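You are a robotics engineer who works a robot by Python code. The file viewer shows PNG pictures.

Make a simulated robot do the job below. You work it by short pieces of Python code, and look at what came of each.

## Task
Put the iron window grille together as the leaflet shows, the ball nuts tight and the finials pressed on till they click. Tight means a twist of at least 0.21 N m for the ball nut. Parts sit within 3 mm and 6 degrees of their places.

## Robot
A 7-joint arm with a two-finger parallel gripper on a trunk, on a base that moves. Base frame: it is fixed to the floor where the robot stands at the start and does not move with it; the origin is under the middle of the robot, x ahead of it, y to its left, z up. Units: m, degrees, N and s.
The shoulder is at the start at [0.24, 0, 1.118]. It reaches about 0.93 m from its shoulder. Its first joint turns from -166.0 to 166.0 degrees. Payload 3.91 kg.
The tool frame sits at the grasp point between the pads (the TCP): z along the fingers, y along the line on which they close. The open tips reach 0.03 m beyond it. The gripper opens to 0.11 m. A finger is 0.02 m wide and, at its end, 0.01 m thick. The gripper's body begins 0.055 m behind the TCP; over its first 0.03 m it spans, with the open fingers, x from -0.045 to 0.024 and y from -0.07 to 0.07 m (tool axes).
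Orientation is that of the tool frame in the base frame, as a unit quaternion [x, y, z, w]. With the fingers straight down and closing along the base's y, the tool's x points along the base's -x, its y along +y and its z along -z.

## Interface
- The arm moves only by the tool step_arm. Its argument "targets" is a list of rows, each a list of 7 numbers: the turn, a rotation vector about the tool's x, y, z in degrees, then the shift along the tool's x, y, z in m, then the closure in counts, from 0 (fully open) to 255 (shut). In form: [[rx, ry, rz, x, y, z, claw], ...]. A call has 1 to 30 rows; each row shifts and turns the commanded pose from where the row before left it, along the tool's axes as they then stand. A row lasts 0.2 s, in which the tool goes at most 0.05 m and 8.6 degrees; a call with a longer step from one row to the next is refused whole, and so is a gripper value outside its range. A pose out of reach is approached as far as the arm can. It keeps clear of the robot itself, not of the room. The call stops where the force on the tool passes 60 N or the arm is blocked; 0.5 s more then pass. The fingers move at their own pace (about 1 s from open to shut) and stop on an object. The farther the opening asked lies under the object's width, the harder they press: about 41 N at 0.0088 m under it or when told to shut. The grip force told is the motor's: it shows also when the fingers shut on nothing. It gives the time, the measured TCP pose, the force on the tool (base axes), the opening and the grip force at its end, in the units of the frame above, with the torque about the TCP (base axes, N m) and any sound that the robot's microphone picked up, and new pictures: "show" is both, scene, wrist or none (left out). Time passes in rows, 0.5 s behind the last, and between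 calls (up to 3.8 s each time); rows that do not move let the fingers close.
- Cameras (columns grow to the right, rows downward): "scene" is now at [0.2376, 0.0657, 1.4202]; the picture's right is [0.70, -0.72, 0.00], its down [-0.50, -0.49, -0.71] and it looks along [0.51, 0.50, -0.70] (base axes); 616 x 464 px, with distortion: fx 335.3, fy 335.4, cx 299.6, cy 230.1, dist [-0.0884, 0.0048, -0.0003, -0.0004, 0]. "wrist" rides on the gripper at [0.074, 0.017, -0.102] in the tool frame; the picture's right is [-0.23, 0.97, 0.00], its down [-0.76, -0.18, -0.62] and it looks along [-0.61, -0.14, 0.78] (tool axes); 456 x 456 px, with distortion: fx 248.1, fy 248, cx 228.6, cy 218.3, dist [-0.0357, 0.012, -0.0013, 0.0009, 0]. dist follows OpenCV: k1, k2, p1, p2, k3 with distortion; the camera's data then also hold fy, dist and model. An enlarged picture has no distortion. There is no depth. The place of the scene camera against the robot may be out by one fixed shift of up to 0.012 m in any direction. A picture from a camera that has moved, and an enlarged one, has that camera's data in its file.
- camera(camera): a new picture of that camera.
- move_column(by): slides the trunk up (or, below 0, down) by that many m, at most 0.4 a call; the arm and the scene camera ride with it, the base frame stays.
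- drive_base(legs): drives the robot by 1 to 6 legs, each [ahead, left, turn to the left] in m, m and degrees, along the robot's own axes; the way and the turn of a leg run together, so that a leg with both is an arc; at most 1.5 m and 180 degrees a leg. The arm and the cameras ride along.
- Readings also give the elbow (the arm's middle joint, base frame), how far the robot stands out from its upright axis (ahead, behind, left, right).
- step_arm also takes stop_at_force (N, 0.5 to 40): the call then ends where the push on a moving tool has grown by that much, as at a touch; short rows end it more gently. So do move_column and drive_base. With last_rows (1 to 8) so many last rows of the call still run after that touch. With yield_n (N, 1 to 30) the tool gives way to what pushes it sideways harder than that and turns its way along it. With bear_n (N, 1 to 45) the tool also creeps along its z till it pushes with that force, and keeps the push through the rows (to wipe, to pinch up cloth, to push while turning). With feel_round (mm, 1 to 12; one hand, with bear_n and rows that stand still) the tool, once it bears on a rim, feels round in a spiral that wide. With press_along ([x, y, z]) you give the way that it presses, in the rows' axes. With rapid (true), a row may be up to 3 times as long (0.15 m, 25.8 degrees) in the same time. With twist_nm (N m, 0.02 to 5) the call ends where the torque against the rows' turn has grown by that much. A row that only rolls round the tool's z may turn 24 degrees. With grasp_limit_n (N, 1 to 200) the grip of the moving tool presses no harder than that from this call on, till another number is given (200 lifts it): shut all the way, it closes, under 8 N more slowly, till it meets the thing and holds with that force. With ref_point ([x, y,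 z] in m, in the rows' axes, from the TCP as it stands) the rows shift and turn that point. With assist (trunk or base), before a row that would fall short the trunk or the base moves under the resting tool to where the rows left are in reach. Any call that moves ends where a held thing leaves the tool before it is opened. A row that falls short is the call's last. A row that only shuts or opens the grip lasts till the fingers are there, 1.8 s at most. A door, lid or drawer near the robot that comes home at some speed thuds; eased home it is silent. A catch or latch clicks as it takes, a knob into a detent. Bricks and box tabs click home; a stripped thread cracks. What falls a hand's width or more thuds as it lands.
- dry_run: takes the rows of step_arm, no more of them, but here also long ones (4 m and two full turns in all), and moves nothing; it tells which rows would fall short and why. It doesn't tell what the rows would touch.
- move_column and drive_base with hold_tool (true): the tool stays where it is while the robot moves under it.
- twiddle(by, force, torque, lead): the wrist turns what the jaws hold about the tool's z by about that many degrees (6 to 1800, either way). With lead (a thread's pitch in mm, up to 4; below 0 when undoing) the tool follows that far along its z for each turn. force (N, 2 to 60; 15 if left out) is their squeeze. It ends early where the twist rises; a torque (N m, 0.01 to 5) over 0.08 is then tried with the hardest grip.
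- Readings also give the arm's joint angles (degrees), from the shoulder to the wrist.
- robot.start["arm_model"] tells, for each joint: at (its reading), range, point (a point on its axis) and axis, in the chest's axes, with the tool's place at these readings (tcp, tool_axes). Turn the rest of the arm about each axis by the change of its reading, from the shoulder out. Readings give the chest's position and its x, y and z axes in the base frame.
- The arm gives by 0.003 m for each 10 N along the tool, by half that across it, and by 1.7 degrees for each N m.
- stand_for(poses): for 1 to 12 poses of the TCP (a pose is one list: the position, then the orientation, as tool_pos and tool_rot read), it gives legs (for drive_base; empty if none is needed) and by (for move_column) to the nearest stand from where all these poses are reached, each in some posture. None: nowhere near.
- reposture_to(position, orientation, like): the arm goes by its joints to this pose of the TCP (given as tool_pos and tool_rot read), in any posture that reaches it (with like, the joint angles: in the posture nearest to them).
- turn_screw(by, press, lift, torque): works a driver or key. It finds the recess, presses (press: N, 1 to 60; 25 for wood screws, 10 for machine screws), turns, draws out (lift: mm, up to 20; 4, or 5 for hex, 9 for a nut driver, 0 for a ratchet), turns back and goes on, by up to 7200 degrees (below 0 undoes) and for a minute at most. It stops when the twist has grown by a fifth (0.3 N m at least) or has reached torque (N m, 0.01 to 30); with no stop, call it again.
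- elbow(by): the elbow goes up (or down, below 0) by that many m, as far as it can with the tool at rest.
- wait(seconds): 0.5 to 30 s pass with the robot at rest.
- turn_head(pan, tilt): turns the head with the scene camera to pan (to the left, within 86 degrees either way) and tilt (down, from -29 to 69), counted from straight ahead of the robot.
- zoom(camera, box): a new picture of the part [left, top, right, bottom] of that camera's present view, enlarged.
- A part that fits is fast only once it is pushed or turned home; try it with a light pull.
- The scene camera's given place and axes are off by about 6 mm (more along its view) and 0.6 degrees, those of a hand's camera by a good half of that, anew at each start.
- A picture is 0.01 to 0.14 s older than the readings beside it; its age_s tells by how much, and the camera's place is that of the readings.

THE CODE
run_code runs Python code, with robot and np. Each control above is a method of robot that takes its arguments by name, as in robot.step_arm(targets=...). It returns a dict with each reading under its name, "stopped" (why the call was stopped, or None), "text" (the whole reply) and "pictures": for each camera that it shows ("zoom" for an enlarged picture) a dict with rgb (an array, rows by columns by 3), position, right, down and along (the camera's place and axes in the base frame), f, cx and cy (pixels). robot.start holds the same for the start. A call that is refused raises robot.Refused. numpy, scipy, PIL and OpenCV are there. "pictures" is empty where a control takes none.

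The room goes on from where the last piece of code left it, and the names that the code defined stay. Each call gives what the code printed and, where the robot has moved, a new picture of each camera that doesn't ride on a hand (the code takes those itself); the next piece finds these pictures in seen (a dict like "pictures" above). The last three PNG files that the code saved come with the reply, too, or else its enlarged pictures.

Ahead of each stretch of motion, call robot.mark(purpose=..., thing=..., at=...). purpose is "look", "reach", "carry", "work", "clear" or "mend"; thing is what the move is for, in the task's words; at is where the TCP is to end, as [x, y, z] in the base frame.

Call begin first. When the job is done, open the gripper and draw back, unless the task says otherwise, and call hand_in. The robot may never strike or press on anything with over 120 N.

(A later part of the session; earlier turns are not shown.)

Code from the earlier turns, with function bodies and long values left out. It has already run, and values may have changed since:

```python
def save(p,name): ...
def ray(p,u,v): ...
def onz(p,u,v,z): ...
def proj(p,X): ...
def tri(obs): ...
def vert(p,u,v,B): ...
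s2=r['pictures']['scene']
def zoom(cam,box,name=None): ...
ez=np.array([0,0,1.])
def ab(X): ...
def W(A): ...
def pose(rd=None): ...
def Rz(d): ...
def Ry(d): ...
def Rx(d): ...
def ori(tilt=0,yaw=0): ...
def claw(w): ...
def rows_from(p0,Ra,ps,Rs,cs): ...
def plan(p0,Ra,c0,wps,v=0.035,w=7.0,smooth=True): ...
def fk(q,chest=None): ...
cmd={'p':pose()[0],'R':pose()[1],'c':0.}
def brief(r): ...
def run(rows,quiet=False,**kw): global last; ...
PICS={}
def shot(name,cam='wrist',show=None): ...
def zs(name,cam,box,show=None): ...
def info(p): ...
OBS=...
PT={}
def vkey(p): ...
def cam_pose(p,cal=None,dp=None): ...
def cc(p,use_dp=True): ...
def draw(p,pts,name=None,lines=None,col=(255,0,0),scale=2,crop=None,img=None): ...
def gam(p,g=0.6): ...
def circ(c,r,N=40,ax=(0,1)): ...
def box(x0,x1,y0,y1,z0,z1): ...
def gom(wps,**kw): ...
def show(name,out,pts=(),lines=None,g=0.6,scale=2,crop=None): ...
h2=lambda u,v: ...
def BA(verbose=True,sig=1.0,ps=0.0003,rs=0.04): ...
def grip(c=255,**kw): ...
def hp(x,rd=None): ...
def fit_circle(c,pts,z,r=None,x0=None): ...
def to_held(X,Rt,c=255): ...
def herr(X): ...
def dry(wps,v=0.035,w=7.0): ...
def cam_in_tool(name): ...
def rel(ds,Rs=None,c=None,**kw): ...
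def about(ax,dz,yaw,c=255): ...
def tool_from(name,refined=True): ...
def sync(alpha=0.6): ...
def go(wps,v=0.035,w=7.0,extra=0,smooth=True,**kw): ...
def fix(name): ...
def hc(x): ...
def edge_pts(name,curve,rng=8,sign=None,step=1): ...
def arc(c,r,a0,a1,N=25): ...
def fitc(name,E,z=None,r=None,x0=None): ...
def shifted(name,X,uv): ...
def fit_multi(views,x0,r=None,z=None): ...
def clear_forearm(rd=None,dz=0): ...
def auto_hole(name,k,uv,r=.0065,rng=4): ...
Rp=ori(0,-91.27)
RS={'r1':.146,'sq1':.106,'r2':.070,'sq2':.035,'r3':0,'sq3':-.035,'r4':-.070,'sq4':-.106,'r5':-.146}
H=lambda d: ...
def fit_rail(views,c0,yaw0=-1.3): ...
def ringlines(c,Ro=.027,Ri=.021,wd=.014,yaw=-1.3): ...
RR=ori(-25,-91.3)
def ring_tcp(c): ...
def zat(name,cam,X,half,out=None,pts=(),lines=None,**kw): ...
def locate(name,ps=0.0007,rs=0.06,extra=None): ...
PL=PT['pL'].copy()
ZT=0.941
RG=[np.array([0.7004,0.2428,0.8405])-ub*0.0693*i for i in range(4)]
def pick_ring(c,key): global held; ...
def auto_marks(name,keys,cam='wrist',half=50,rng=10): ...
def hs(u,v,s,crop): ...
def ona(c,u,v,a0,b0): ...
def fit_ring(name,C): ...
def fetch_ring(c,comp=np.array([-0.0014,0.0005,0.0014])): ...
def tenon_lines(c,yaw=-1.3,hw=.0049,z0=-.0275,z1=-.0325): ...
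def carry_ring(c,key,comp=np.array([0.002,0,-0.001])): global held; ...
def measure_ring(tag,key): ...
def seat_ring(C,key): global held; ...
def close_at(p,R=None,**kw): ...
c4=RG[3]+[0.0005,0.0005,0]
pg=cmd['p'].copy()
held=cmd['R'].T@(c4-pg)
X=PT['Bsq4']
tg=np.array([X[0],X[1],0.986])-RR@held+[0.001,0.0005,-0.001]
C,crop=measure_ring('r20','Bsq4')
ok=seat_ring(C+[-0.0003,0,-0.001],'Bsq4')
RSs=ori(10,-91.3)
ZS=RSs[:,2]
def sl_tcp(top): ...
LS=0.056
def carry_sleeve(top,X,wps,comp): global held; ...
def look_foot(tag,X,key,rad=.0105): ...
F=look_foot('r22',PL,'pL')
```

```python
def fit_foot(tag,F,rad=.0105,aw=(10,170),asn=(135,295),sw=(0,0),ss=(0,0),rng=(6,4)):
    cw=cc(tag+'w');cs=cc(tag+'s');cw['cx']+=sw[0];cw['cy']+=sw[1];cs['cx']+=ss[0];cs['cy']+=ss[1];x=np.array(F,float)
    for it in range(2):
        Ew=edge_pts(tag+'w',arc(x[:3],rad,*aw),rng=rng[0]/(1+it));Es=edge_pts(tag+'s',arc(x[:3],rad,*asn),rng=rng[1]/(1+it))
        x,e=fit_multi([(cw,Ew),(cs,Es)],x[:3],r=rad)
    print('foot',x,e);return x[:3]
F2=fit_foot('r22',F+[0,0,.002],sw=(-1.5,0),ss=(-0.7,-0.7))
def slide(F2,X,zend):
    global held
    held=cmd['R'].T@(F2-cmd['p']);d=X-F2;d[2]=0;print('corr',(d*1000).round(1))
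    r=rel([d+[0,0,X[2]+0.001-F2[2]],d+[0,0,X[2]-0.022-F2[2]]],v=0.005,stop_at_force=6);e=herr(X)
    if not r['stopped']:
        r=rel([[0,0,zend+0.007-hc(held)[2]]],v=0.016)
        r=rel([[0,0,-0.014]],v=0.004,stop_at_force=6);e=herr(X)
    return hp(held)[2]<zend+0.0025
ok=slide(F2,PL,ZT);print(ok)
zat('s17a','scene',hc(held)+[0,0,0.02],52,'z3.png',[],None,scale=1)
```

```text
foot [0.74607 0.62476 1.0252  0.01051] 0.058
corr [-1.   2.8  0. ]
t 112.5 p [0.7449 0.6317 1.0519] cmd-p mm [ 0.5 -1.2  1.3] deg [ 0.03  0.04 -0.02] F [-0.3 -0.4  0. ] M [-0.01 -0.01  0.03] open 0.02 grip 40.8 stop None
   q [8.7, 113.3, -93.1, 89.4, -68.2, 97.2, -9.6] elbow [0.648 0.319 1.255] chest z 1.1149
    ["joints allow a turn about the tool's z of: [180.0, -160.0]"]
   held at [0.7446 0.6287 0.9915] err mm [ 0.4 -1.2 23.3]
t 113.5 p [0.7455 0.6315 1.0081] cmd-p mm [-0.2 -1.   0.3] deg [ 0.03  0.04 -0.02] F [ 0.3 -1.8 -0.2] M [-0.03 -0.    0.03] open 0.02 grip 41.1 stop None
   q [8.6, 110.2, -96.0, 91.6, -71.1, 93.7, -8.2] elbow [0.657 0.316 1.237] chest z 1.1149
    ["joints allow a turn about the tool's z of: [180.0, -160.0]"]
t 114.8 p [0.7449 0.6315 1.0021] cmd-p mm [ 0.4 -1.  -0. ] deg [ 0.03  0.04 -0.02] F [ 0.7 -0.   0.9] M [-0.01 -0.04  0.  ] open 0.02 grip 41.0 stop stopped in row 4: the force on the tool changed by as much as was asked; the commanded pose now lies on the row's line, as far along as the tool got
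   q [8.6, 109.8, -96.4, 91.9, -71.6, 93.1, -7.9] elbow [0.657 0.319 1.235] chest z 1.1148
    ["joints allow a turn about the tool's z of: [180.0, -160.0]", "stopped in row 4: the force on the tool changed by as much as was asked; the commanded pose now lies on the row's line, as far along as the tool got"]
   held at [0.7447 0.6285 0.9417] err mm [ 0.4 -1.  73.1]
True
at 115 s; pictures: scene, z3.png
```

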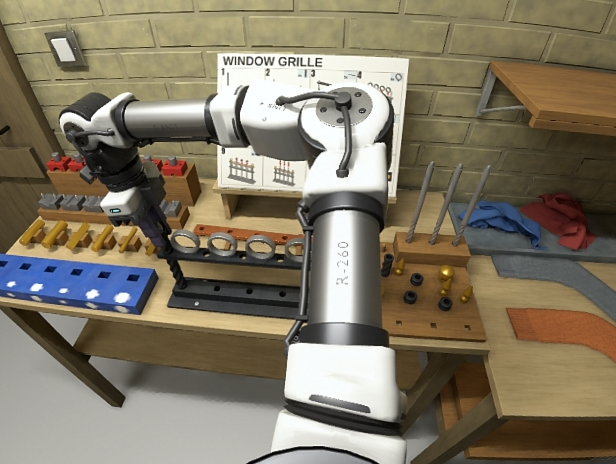

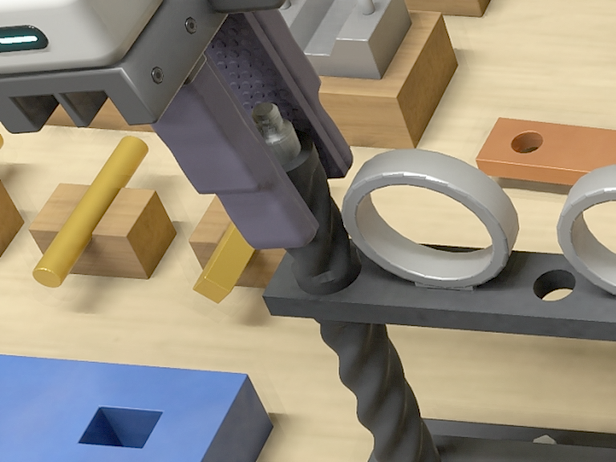

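```python
LS=0.0547
robot.mark(purpose='clear',thing='short sleeve',at=W(cmd['p']+[0,0,0.06]).tolist())
c_=claw(0.036);r=grip(c_);p=cmd['p'].copy();g=sl_tcp(PT['short2'])+[0.0005,0.0005,0.0]
robot.mark(purpose='reach',thing='second short sleeve',at=W(g).tolist())
r=go([(p+[0,0,0.045],RSs,c_),([0.765,0.58,1.072],RSs,c_),([0.815,0.36,1.055],RSs,c_),(g+[0,0.012,0.10],RSs,c_),(g+[0,0,0.035],RSs,c_),(g,RSs,c_)],v=0.04);sync(1.0);clear_forearm()
print('   off grasp mm',((sl_tcp(PT['short2'])-cmd['p'])*1000).round(1))
zat('w23','wrist',PT['short2'],90,'z1.png',[PT['short2'],PT['fin1'],PT['col2']],[circ(PT['short2'],.0105),circ(PT['short2']-[0,0,LS],.0105)],scale=2)
```

```text
t 115.6 p [0.7449 0.6315 1.0022] cmd-p mm [ 0.4 -1.  -0.1] deg [ 0.03  0.04 -0.02] F [ 0.4 -1.6 -0.5] M [ 0.01 -0.01  0.03] open 0.0359 grip 0.1 stop None
   q [8.6, 109.8, -96.4, 91.9, -71.6, 93.1, -7.9] elbow [0.657 0.319 1.235] chest z 1.1149
    ['mean force: [-0.01, 0.08, -0.01]', "joints allow a turn about the tool's z of: [180.0, -160.0]"]
t 119.5 p [0.8244 0.1952 0.8766] cmd-p mm [ 0.4 -0.7 -1.8] deg [0.01 0.03 0.21] F [-0.6 -0.2  0. ] M [-0.04  0.    0.  ] open 0.0359 grip 0.0 stop None
   q [59.6, 97.9, -102.6, 99.1, -91.6, 82.8, -49.3] elbow [0.527 0.043 1.156] chest z 1.115
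    ["joints allow a turn about the tool's z of: [220.0, -120.0]"]
   forearm axis to pR 0.15   forearm axis to pL 0.409   forearm axis to bar1 0.117
   off grasp mm [ 0.  -1.7 -0.4]
at 119 s; pictures: scene, z1.png
```

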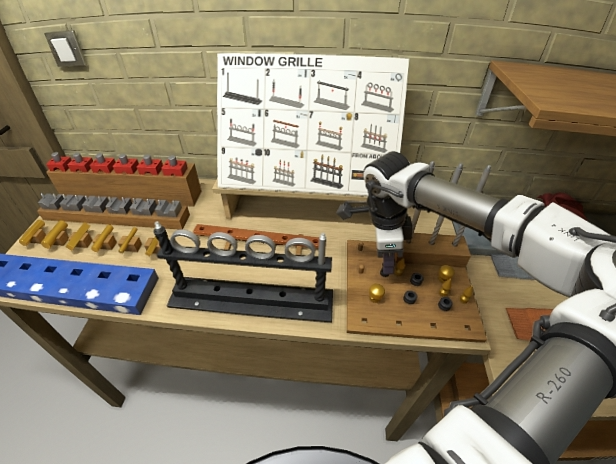

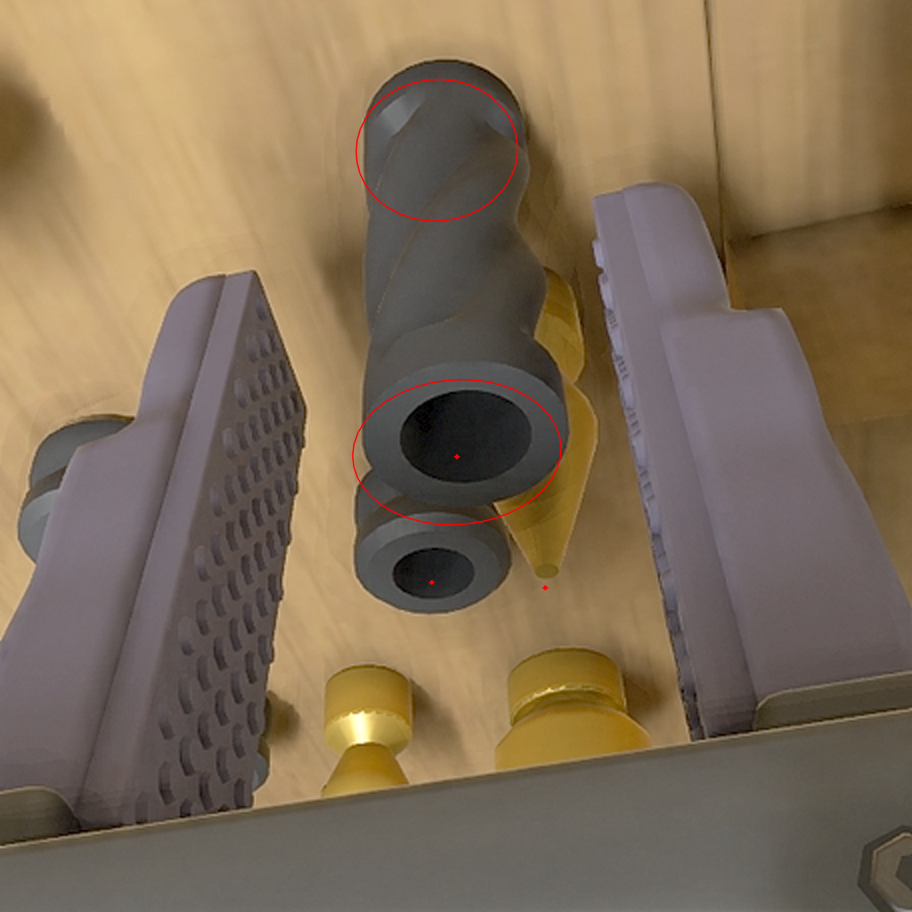

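```python
OBS['w23']=H(dict(short2=(465.5,437.5),col2=(433,574),fin1=(547,571)))
import time
def BA2(v):
    global OBS
    keep=OBS;OBS={i:{k:u for k,u in o.items() if not k.startswith('B')} for i,o in keep.items()};OBS={i:o for i,o in OBS.items() if o}
    try: BA(v,ps=0.0007,rs=0.06)
    finally: OBS=keep
t0=time.time();old={k:PT[k].copy() for k in PT};BA2(['pL','pR','short2','c3','h2','col1','col2','col3','fin1','fin2','fin3']);print(time.time()-t0)
sh=np.mean([PT[k]-old[k] for k in ('pL','pR','h1','h2','h3')],0);print(sh)
for k in PT:
    if k.startswith('B'): PT[k]=PT[k]+sh
PL=PT['pL'].copy();PR=PT['pR'].copy();ZT+=sh[2]
fix('w23')
carry_sleeve(PT['short2'],PR,lambda tg:[[0.808,0.235,1.04],tg+[0.03,-0.04,0.022],tg+[0.003,-0.004,0.012]],np.array([0.0,0.001,0]))
F=look_foot('r24',PR,'pR')
```

```text
rms px 0.48 worst [(('w2d', 'fin1'), [-3.8, -0.7]), (('wz', 'col2'), [0.3, 2.9]), (('wz', 'col1'), [0.6, 2.9]), (('z2', 'short1'), [-0.1, 2.5]), (('w3a', -1, 1), [2.0, -0.1])]
wrist [-0.3 -0.5  8.3] [-0.09  0.11  0.12] sd [0.2 0.5 0.4] [0.06 0.05 0.05] fin [ 9.3  0.8 28.3]
scene [-0.2  2.3  3.7] [ 0.74 -0.01  0.72] [ 1.3 -2.5 -3.9] max dp 0.00155
pL [0.7452 0.6276 1.0146] [0.5 0.4 0.7]
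pR [0.7388 0.3355 1.014 ] [0.8 0.4 0.8]
short2 [0.825  0.191  0.8686] [0.4 0.4 0.7]
c3 [0.9189 0.4966 0.8213] [0.4 0.4 0.7]
h2 [0.7415 0.4819 0.8313] [0.4 0.4 0.7]
col1 [0.7564 0.1458 0.8305] [0.7 0.6 1.1]
col2 [0.8051 0.124  0.8303] [0.5 0.6 0.8]
col3 [0.7445 0.0744 0.8293] [1.2 0.7 1.7]
fin1 [0.828  0.1598 0.863 ] [0.5 0.5 0.7]
fin2 [0.7779 0.0686 0.862 ] [0.8 0.7 1. ]
fin3 [0.7636 0.0274 0.8618] [1.3 0.8 1.5]
29.315372705459595
[ 2.88260136e-04 -5.95543041e-06 -2.19181548e-04]
   fix mm [-0.4 -0.4 -0.1] vs reading [-0.5  0.1 -1.5] [ 0.08  0.   -0.04]
t 120.3 p [0.8237 0.1945 0.8742] cmd-p mm [ 1.3 -0.7  0.1] deg [ 0.44  0.15 -0.38] F [-0.  -0.1 -0.1] M [0.01 0.02 0.04] open 0.0197 grip 41.1 stop None
   q [59.4, 98.0, -102.8, 99.0, -92.0, 82.8, -49.6] elbow [0.527 0.043 1.156] chest z 1.1149
    ["joints allow a turn about the tool's z of: [220.0, -120.0]"]
t 122.6 p [0.7377 0.3403 1.0821] cmd-p mm [ 1.2 -1.1  1.4] deg [ 0.42 -0.01 -0.37] F [ 0.4 -0.5 -0.8] M [-0.02 -0.03  0.02] open 0.0197 grip 41.4 stop None
   q [55.8, 113.3, -78.8, 113.1, -69.4, 99.6, -29.7] elbow [0.527 0.08  1.266] chest z 1.1169
    ["joints allow a turn about the tool's z of: [200.0, -140.0]"]
   forearm axis to pR 0.269   forearm axis to pL 0.369   forearm axis to bar1 0.338
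   r24s_h1 h1 r 0.00709 res 0.015 du [-0.3  0.3]
   r24s_h2 h2 r 0.00711 res 0.046 du [ 0. -0.]
   r24s_h3 h3 r 0.00711 res 0.03 du [0.3 0.2]
   locate r24s [-0.  -0.   0.1] [0. 0. 0.] max res 0.3
F [0.7372 0.3367 1.0221] X [0.7388 0.3355 1.014 ] (np.int64(206), np.int64(110), np.int64(406), np.int64(320))
at 123 s; pictures: scene, z1.png, z2.png
```

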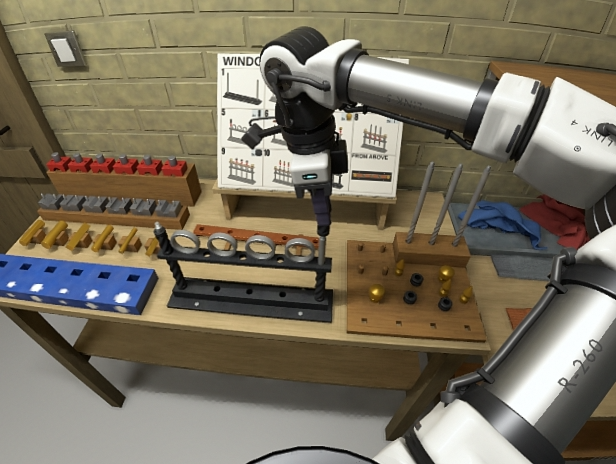

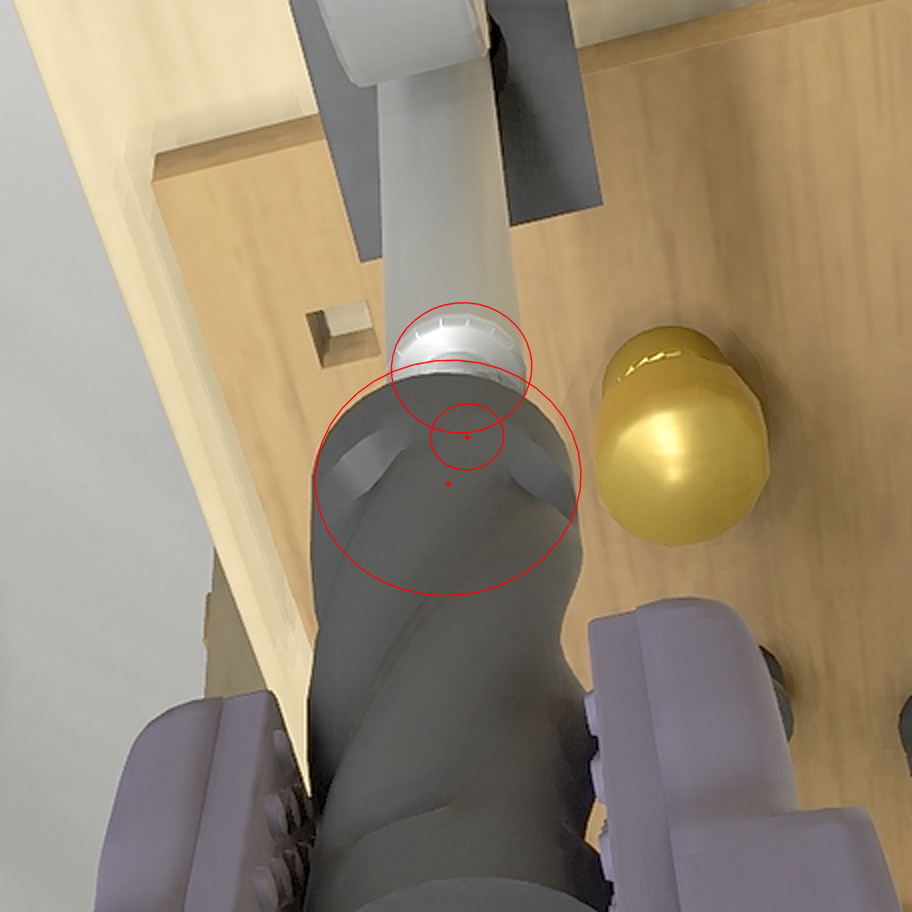

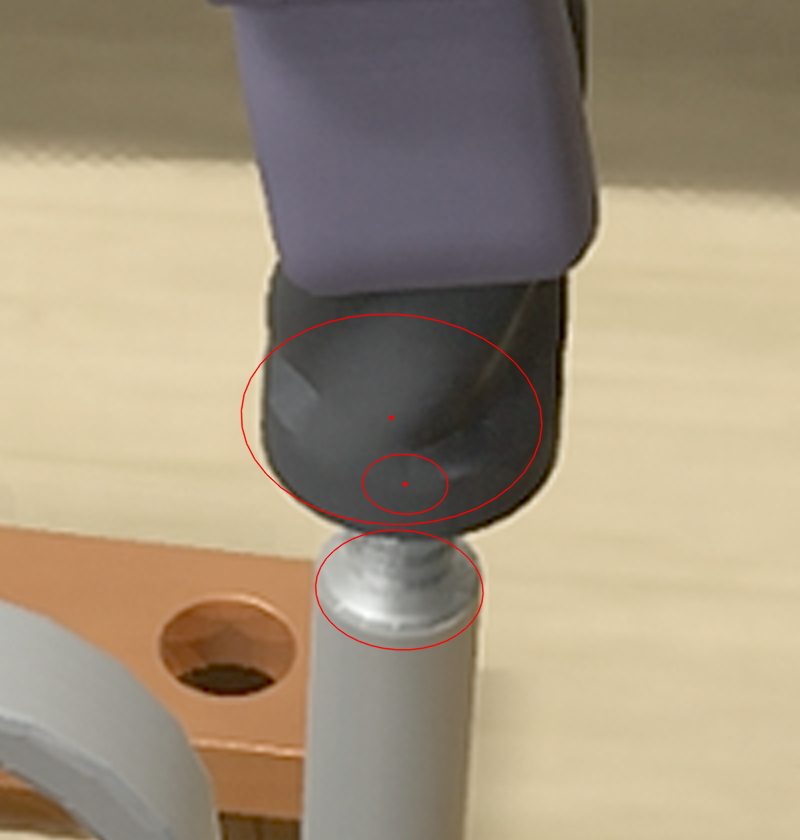

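```python
F2=fit_foot('r24',F+[0,-0.0013,-0.0005],sw=(-2.7,2),ss=(-0.7,-0.7),asn=(110,250),rng=(7,5))
ok=slide(F2,PR,ZT);print(ok)
zat('s17a','scene',hc(held)+[0,0,0.02],52,'z3.png',[],None,scale=1)
```

```text
foot [0.73696 0.33522 1.02058 0.01051] 0.035
corr [1.9 0.2 0. ]
t 124.2 p [0.7383 0.3407 1.0673] cmd-p mm [ 0.8 -0.5 -0. ] deg [-0.04 -0.   -0.01] F [-0.3 -0.1 -0.2] M [-0.02  0.05  0.01] open 0.0197 grip 40.0 stop stopped in row 5: the force on the tool changed by as much as was asked; the commanded pose now lies on the row's line, as far along as the tool got
   q [55.3, 112.3, -80.6, 113.7, -71.0, 98.3, -29.2] elbow [0.531 0.079 1.259] chest z 1.1169
    ["joints allow a turn about the tool's z of: [200.0, -140.0]", "stopped in row 5: the force on the tool changed by as much as was asked; the commanded pose now lies on the row's line, as far along as the tool got"]
   held at [0.738  0.336  1.0054] err mm [ 0.8 -0.6  8.6]
False
at 124 s; pictures: scene, z3.png
```

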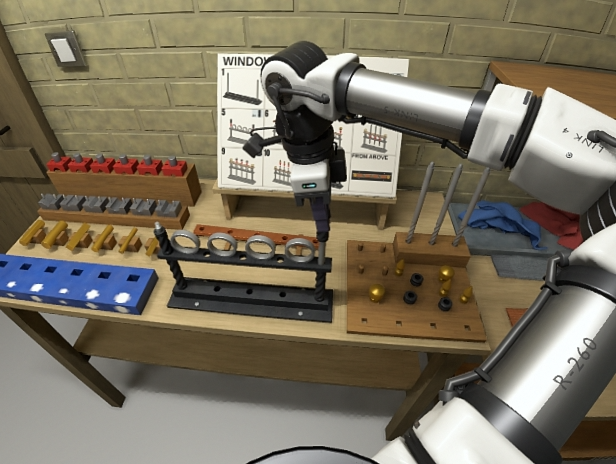

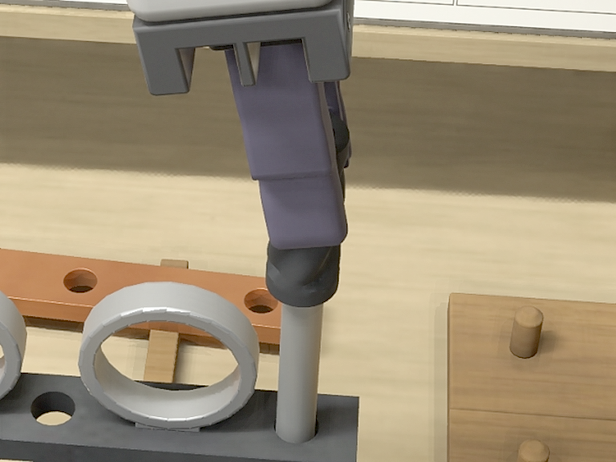

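```python
F=hp(held);zat('r25w','wrist',F,45);zat('r25s','scene',F,52)
def post_off(name,X,zs_=(0.965,0.992)):
    """sideways offset (px) of the post's outline against the prediction"""
    c=cc(name);o=c['position'];dv=(X-o)*[1,1,0];dv/=np.linalg.norm(dv);nn=np.cross(ez,dv);out=[]
    for s in(-1,1):
        cur=np.array([[*(X[:2]+s*.006*nn[:2]),z] for z in np.linspace(*zs_,15)]);E=edge_pts(name,cur,rng=8);out.append(np.median(E-proj(c,cur)[:len(E)],0) if len(E)==15 else np.array([np.nan]*2))
    return out
L=[circ(F,.0105),circ([*PR[:2],0.99],.006),circ([*PR[:2],0.998],.006)]
show('r25w','z1.png',[F],L)
u=proj(cc('r25s'),F).astype(int);crop=(u[0]-100,u[1]-90,u[0]+100,u[1]+120);show('r25s','z2.png',[F],L,scale=4,crop=crop)
print(post_off('r25w',PR,(0.985,0.996)),post_off('r25s',PR,(0.96,0.985)),F)
```

```text
[array([-0.24955245,  0.00532459]), array([ 1.21656419, -0.13146469])] [array([-0.00688904, -0.00045975]), array([-0.05355395, -0.00243491])] [0.73799582 0.33602538 1.00539189]
at 124 s; pictures: z1.png, z2.png
```

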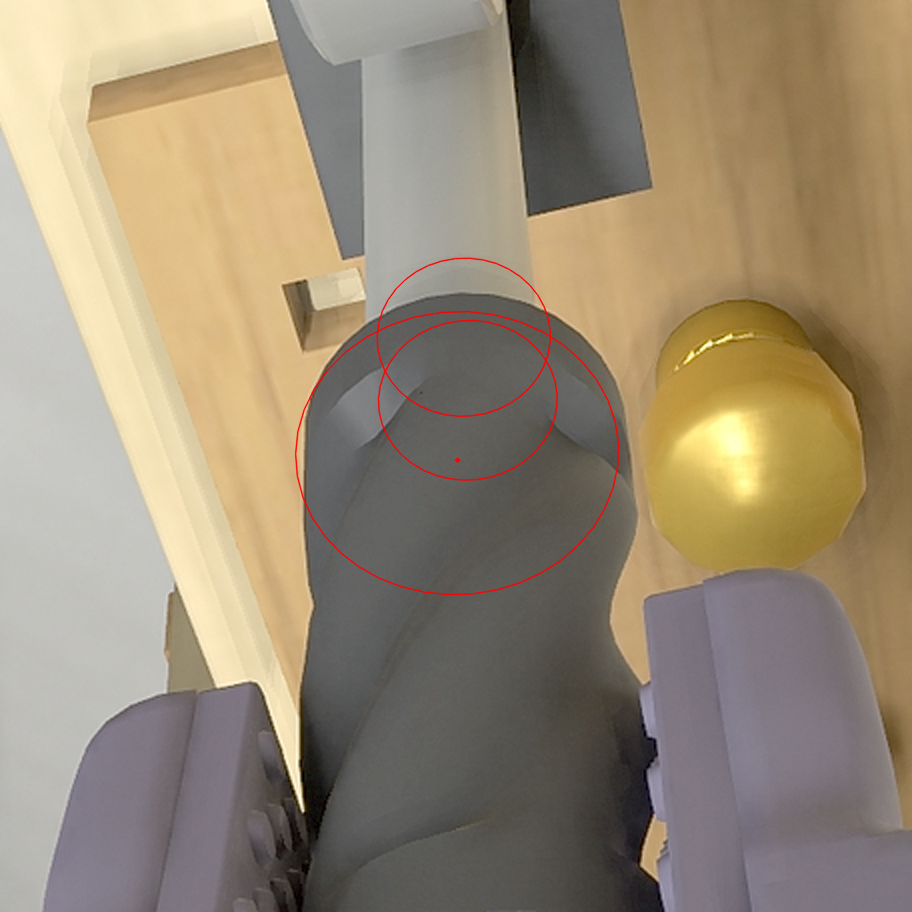

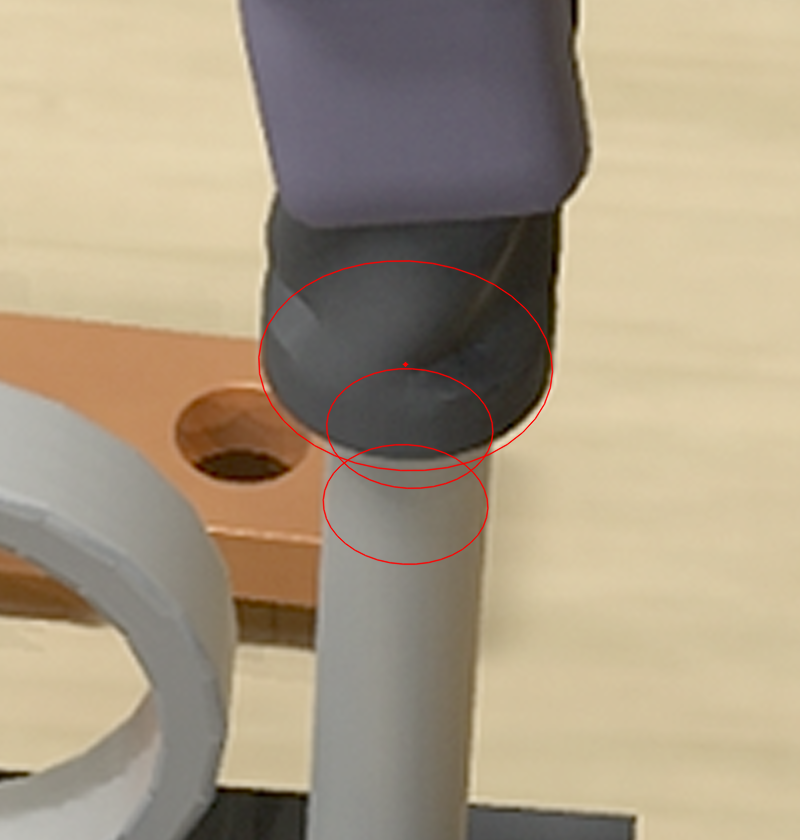

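```python
d=np.array([-0.0005,-0.0005,0])
r=rel([d+[0,0,0.0003],d+[0,0,-0.014]],v=0.004,stop_at_force=6);e=herr(PR)
if not r['stopped']:
    r=rel([[0,0,ZT+0.007-hc(held)[2]]],v=0.016)
    r=rel([[0,0,-0.014]],v=0.004,stop_at_force=6);e=herr(PR)
zat('s17a','scene',hc(held)+[0,0,0.02],52,'z3.png',[],None,scale=1)
print([ (k,PT[k].round(4)) for k in ('c1','c2','c3','c4','c5')])
```

```text
t 125.4 p [0.7392 0.3404 1.0542] cmd-p mm [-0.5 -0.8 -0.9] deg [-0.04 -0.   -0.01] F [-0.6 -0.9 -0.6] M [-0.04  0.    0.03] open 0.0197 grip 41.1 stop None
   q [55.2, 111.4, -81.9, 114.7, -72.2, 97.2, -28.7] elbow [0.536 0.079 1.254] chest z 1.1169
    ["joints allow a turn about the tool's z of: [200.0, -140.0]"]
   held at [0.7389 0.3357 0.9923] err mm [-0.  -0.3 21.7]
t 126.5 p [0.7397 0.3415 1.0093] cmd-p mm [-1.1 -1.8  0.4] deg [-0.03  0.01  0.15] F [-0.8 -1.9  0. ] M [-0.07  0.02  0.01] open 0.0197 grip 41.1 stop None
   q [54.6, 108.6, -86.6, 116.9, -76.6, 93.9, -26.9] elbow [0.539 0.075 1.232] chest z 1.117
    ["joints allow a turn about the tool's z of: [200.0, -140.0]"]
t 127.8 p [0.7397 0.3393 1.0022] cmd-p mm [-1.   0.4  0. ] deg [-0.01  0.17  0.13] F [ 0.5 -0.3  0.9] M [-0.05  0.01  0.02] open 0.0197 grip 40.9 stop stopped in row 4: the force on the tool changed by as much as was asked; the commanded pose now lies on the row's line, as far along as the tool got
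   q [54.6, 108.2, -87.3, 117.3, -77.3, 93.3, -26.7] elbow [0.541 0.076 1.234] chest z 1.1169
    ["joints allow a turn about the tool's z of: [200.0, -140.0]", "stopped in row 4: the force on the tool changed by as much as was asked; the commanded pose now lies on the row's line, as far along as the tool got"]
   held at [0.7395 0.3346 0.9403] err mm [-0.7  0.8 73.7]
[('c1', array([0.9305, 0.6418, 0.8218])), ('c2', array([0.9247, 0.5662, 0.8214])), ('c3', array([0.9189, 0.4966, 0.8213])), ('c4', array([0.9133, 0.4269, 0.8212])), ('c5', array([0.907 , 0.3511, 0.8209]))]
at 128 s; pictures: scene, z3.png
```

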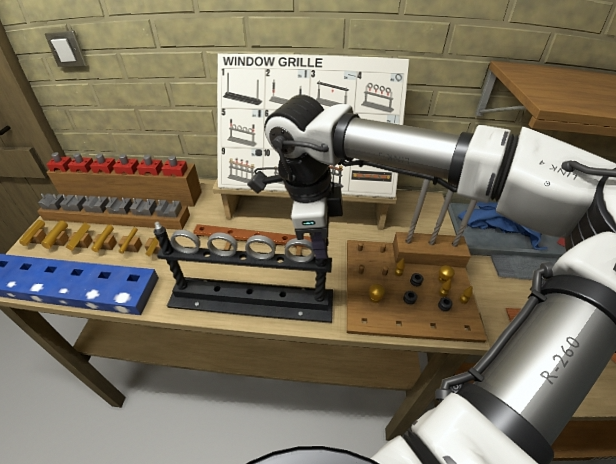

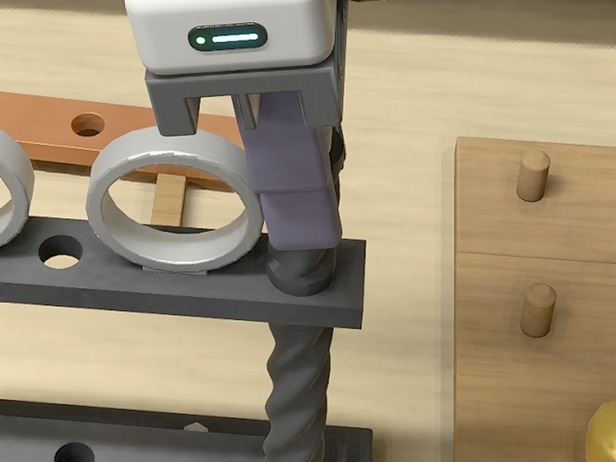

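```python
print('shelf corner',tri([(cc('w5b'),*h2(698,320)),(cc('w8a'),*h2(646,616))]))
print('leaflet corner',tri([(cc('w5b'),*h2(718,370)),(cc('w8a'),*h2(691,724))]))
sc=shot('s26','scene',show='z1.png')
s2['cam']='scene';PICS['s2']=s2
print('leaflet low left',onz(cc('s2'),218,187,0.88),'low right',onz(cc('s2'),397,197,0.88))
for b_,uv in ((0.25,(409,59)),(0.68,(217,54))):
    o,d=ray(cc('s2'),*uv);print(o+d*(b_-o[1])/d[1])
print('wrist at 11',tri([(cc('w11'),444,205),(cc('s2'),280,196)]))
```

```text
shelf corner (array([0.95999116, 0.16754076, 0.90647791]), [0.0001, 0.0001])
leaflet corner (array([0.96067671, 0.17195312, 0.92557592]), [0.0001, 0.0001])
leaflet low left [1.03250044 0.61495125 0.88      ] low right [1.02164496 0.14924349 0.88      ]
[0.73703979 0.25       1.29611454]
[1.40895896 0.68       1.10452114]
wrist at 11 (array([0.97497917, 0.44057144, 0.9069883 ]), [0.0024, 0.0024])
at 128 s; pictures: z1.png
```

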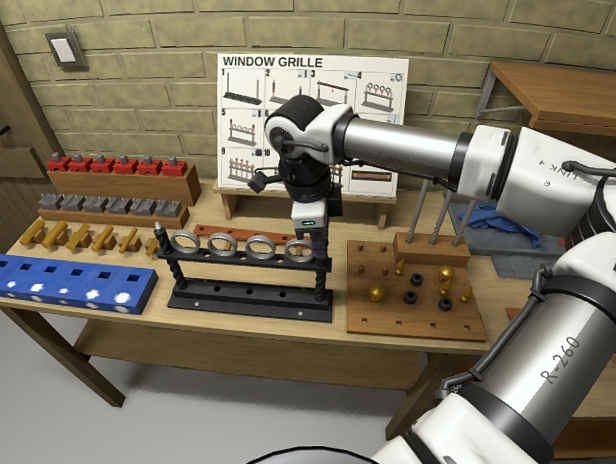

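```python
robot.mark(purpose='clear',thing='second short sleeve',at=W(cmd['p']+[0,0,0.06]).tolist())
r=grip(claw(0.036));sync(0.6);p=cmd['p'].copy()
Rc=ori(0,-94.6);uy=Rc[:,1];print(uy)
gC=np.array([*PT['c3'][:2],0.8378])-0.031*uy
robot.mark(purpose='reach',thing='copper rail',at=W(gC).tolist())
c_=claw(0.099)
r=go([(p+[0,0,0.045],RSs,claw(0.036)),([0.775,0.375,1.07],ori(7,-92),claw(0.05)),([0.86,0.47,1.03],ori(1,-94),claw(0.09)),(gC+[-0.002,0,0.085],Rc,c_)],v=0.035);sync(1.0);clear_forearm();clear_forearm(dz=-0.07)
shot('w27',show='w.png')
auto_marks('w27',['c2','c3','c4','c5','h1','h2'],rng=8)
locate('w27');fix('w27')
print([ (ona(cc('w27'),*u,0.9675,0.4966)).round(4) for u in []])
p,R=cmd['p'],cmd['R']
zat('s27','scene',p+[0,0,0.05],70);show('s27','z1.png',[],box(-.024,.024,-.06,.06,-.055,-.085)+[[[0.960,0.1675,z],[0.971,0.65,z]] for z in (0.9065,0.919)])
```

```text
t 128.6 p [0.7382 0.3413 1.0018] cmd-p mm [ 0.5 -1.6  0.4] deg [-0.01  0.16 -0.03] F [ 0.2  0.3 -0.6] M [-0.02  0.01  0.01] open 0.0359 grip 0.1 stop None
   q [54.5, 108.2, -87.3, 117.3, -77.3, 93.3, -26.6] elbow [0.544 0.077 1.229] chest z 1.1169
    ['mean force: [0.24, -0.7, 0.49]', "joints allow a turn about the tool's z of: [200.0, -140.0]"]
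[ 0.99677888 -0.08019892  0.        ]
t 131.1 p [0.8863 0.4967 0.9233] cmd-p mm [-0.2  2.4 -0.5] deg [-0.1  -0.06 -0.09] F [-0.5 -0.5  0.4] M [-0.03 -0.01 -0.02] open 0.0991 grip 0.0 stop None
   q [23.9, 97.2, -96.9, 80.4, -81.6, 84.5, -29.7] elbow [0.657 0.222 1.16 ] chest z 1.117
    ["joints allow a turn about the tool's z of: [210.0, -140.0]"]
   forearm axis to pR 0.132   forearm axis to pL 0.225   forearm axis to bar1 0.249
   forearm axis to pR 0.063   forearm axis to pL 0.199   forearm axis to bar1 0.236
   w27_c3 c3 r 0.00715 res 0.076 du [2.2 0.5]
   w27_c4 c4 r 0.00708 res 0.039 du [0.9 0.8]
   w27_h1 h1 r 0.00713 res 0.027 du [2.4 0.7]
   w27_h2 h2 r 0.00711 res 0.034 du [1.5 0.1]
   locate w27 [-0.3 -0.1 -0.1] [ 0.   -0.   -0.01] max res 0.6
   fix mm [0.4 0.4 0. ] vs reading [1.  0.7 0. ] [-0.01  0.03  0.01]
[]
at 131 s; pictures: scene, w.png, z1.png
```

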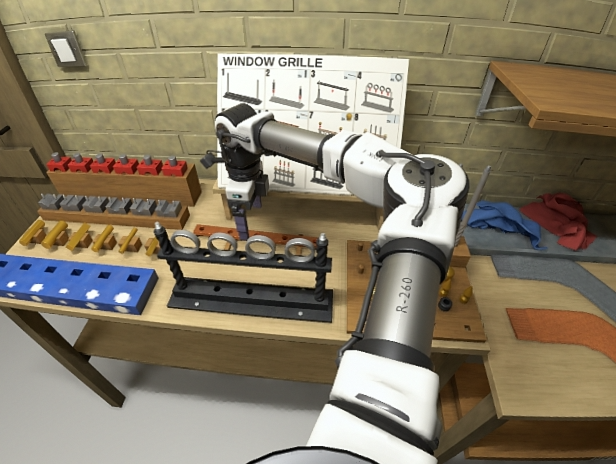

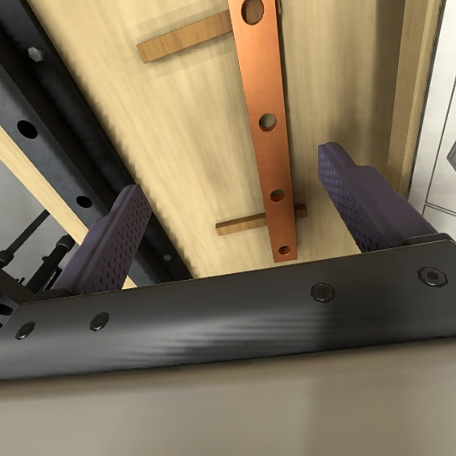

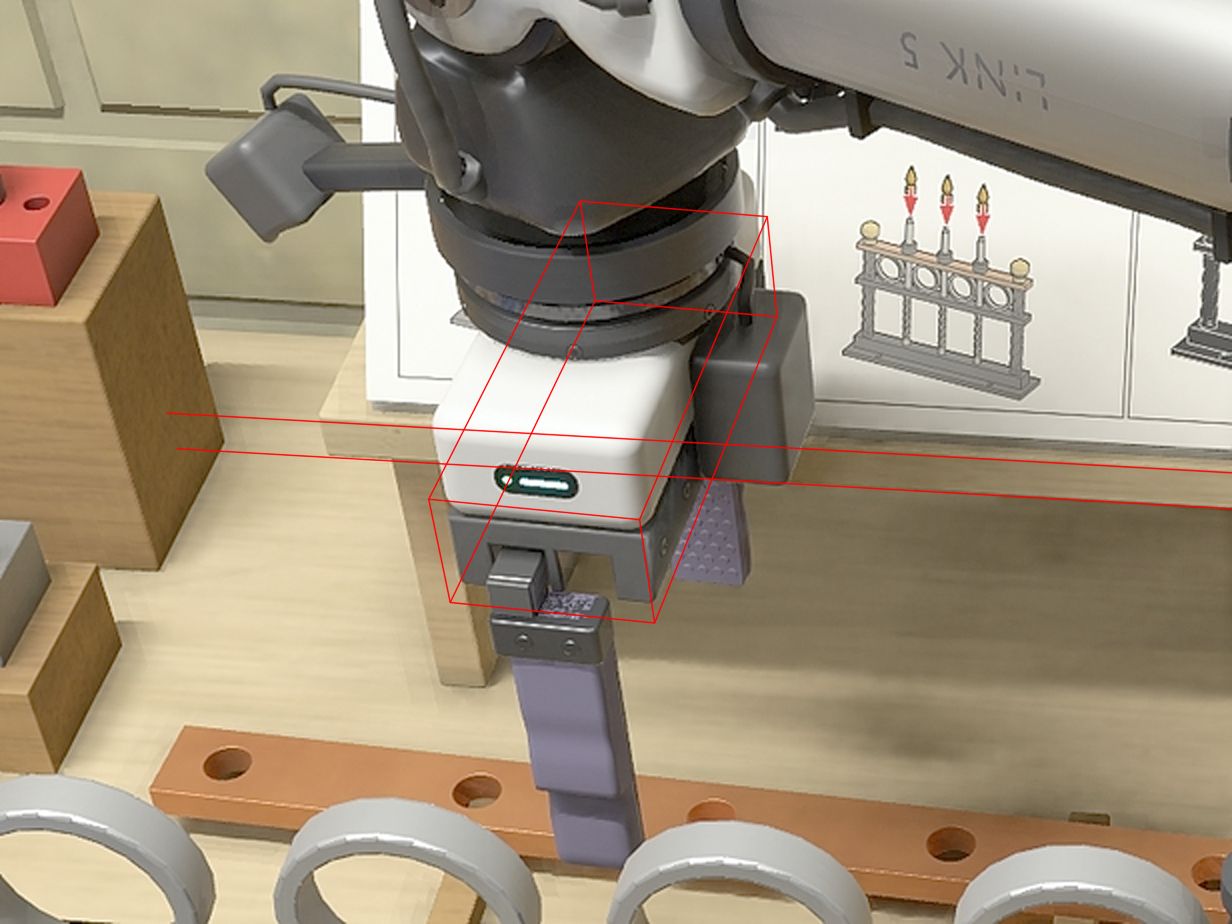

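```python
last=robot.elbow(by=0.05);brief(last);clear_forearm()
r=go([(gC+[-0.001,0,0.04],Rc,c_),(gC,Rc,c_)],v=0.02);sync(0.6);clear_forearm()
shot('w28',show='w.png');print(((gC-cmd['p'])*1000).round(1))
```

```text
t 132.0 p [0.8862 0.497  0.9233] cmd-p mm [1.  0.5 0. ] deg [0.01 0.22 0.17] F [-0.9 -0.1  0.8] M [ 0.05 -0.02  0.01] open 0.0991 grip 0.1 stop None
   q [22.0, 105.8, -107.8, 80.5, -70.8, 75.7, -31.8] elbow [0.652 0.235 1.203] chest z 1.1185
   forearm axis to pR 0.159   forearm axis to pL 0.225   forearm axis to bar1 0.27
t 133.4 p [0.8868 0.4987 0.8384] cmd-p mm [ 1.2  0.4 -0.6] deg [ 0.06 -0.1   0.  ] F [-0.3 -0.5 -0.2] M [0.01 0.03 0.01] open 0.0991 grip 0.2 stop None
   q [20.1, 98.9, -112.7, 79.1, -76.1, 69.8, -30.7] elbow [0.668 0.24  1.159] chest z 1.1186
    ["joints allow a turn about the tool's z of: [210.0, -140.0]"]
   forearm axis to pR 0.1   forearm axis to pL 0.194   forearm axis to bar1 0.251
[ 0.5 -0.1  0.1]
at 133 s; pictures: scene, w.png
```

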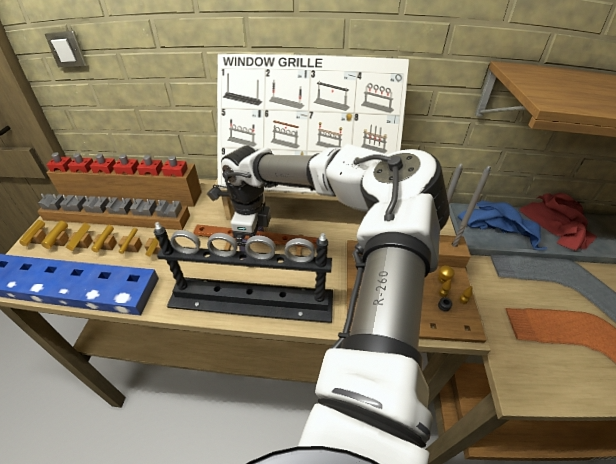

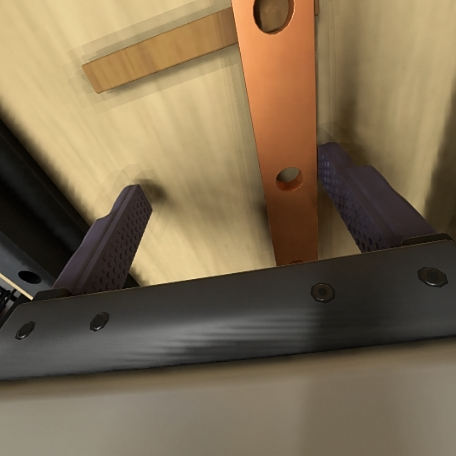

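```python
r=run([[0,0,0,0,0,0,claw(w_)] for w_ in (0.086,0.072,0.058,0.044,0.03)]+[[0,0,0,0,0,0,255.]]);cmd['c']=255.;brief(r)
shot('w29',show='w.png')
```

```text
t 136.0 p [0.8871 0.4988 0.8386] cmd-p mm [ 0.4  0.4 -0.9] deg [-0.11  0.24  0.24] F [3.  0.1 0.5] M [ 0.03  0.   -0.03] open 0.0279 grip 40.8 stop None
   q [20.2, 99.0, -112.7, 79.3, -76.3, 69.6, -30.3] elbow [0.668 0.24  1.159] chest z 1.1185
    ['mean force: [1.71, 0.52, 0.19]', "joints allow a turn about the tool's z of: [210.0, -140.0]"]
at 136 s; pictures: scene, w.png
```

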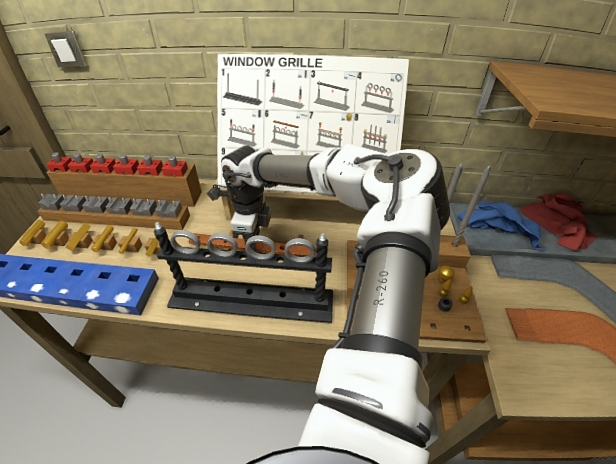

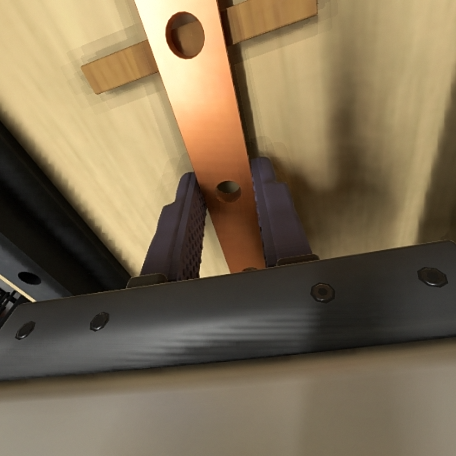

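```python
pg=cmd['p'].copy();PC=(PL+PR)/2
tg=np.array([PC[0]+0.001,PC[1]+0.0005,PC[2]+0.007+0.0265])
robot.mark(purpose='carry',thing='copper rail',at=W([PC[0],PC[1],1.022]).tolist())
r=go([(pg+[-0.003,0,0.04],Rc,255),([0.855,0.49,0.99],ori(0,-92.5),255),([0.79,0.483,1.062],Rp,255),(tg,Rp,255)],v=0.03,extra=1);clear_forearm()
sync(1.0)
shot('w30',show='w.png')
zs('w30a','wrist',[120,0,330,260])
zs('s30a','scene',[130,195,235,320]);zs('s30b','scene',[245,205,350,325])
c0=np.array([cmd['p'][0],cmd['p'][1]-.001,cmd['p'][2]-.0165]);ux=cmd['R'][:,0]
pts=[c0+ux*RS[k] for k in ('r1','r2','r3','r4','r5')]+[PT[k] for k in ('pL','pR','h1','h2','h3','screwL','screwR')]
show('w30a','w.png',pts);show('s30a','z1.png',pts,scale=2);show('s30b','z2.png',pts,scale=2)
```

```text
t 138.7 p [0.7413 0.4818 1.0469] cmd-p mm [1.8 0.2 0.9] deg [0.   0.   0.15] F [-0.5  0.8 -5.7] M [-0.03  0.04 -0.02] open 0.0279 grip 40.8 stop None
   q [38.6, 108.1, -81.8, 110.1, -70.4, 91.2, -15.7] elbow [0.602 0.147 1.232] chest z 1.116
    ["joints allow a turn about the tool's z of: [190.0, -160.0]"]
   forearm axis to pR 0.236   forearm axis to pL 0.278   forearm axis to bar1 0.32
at 139 s; pictures: scene, w.png, z1.png, z2.png
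```

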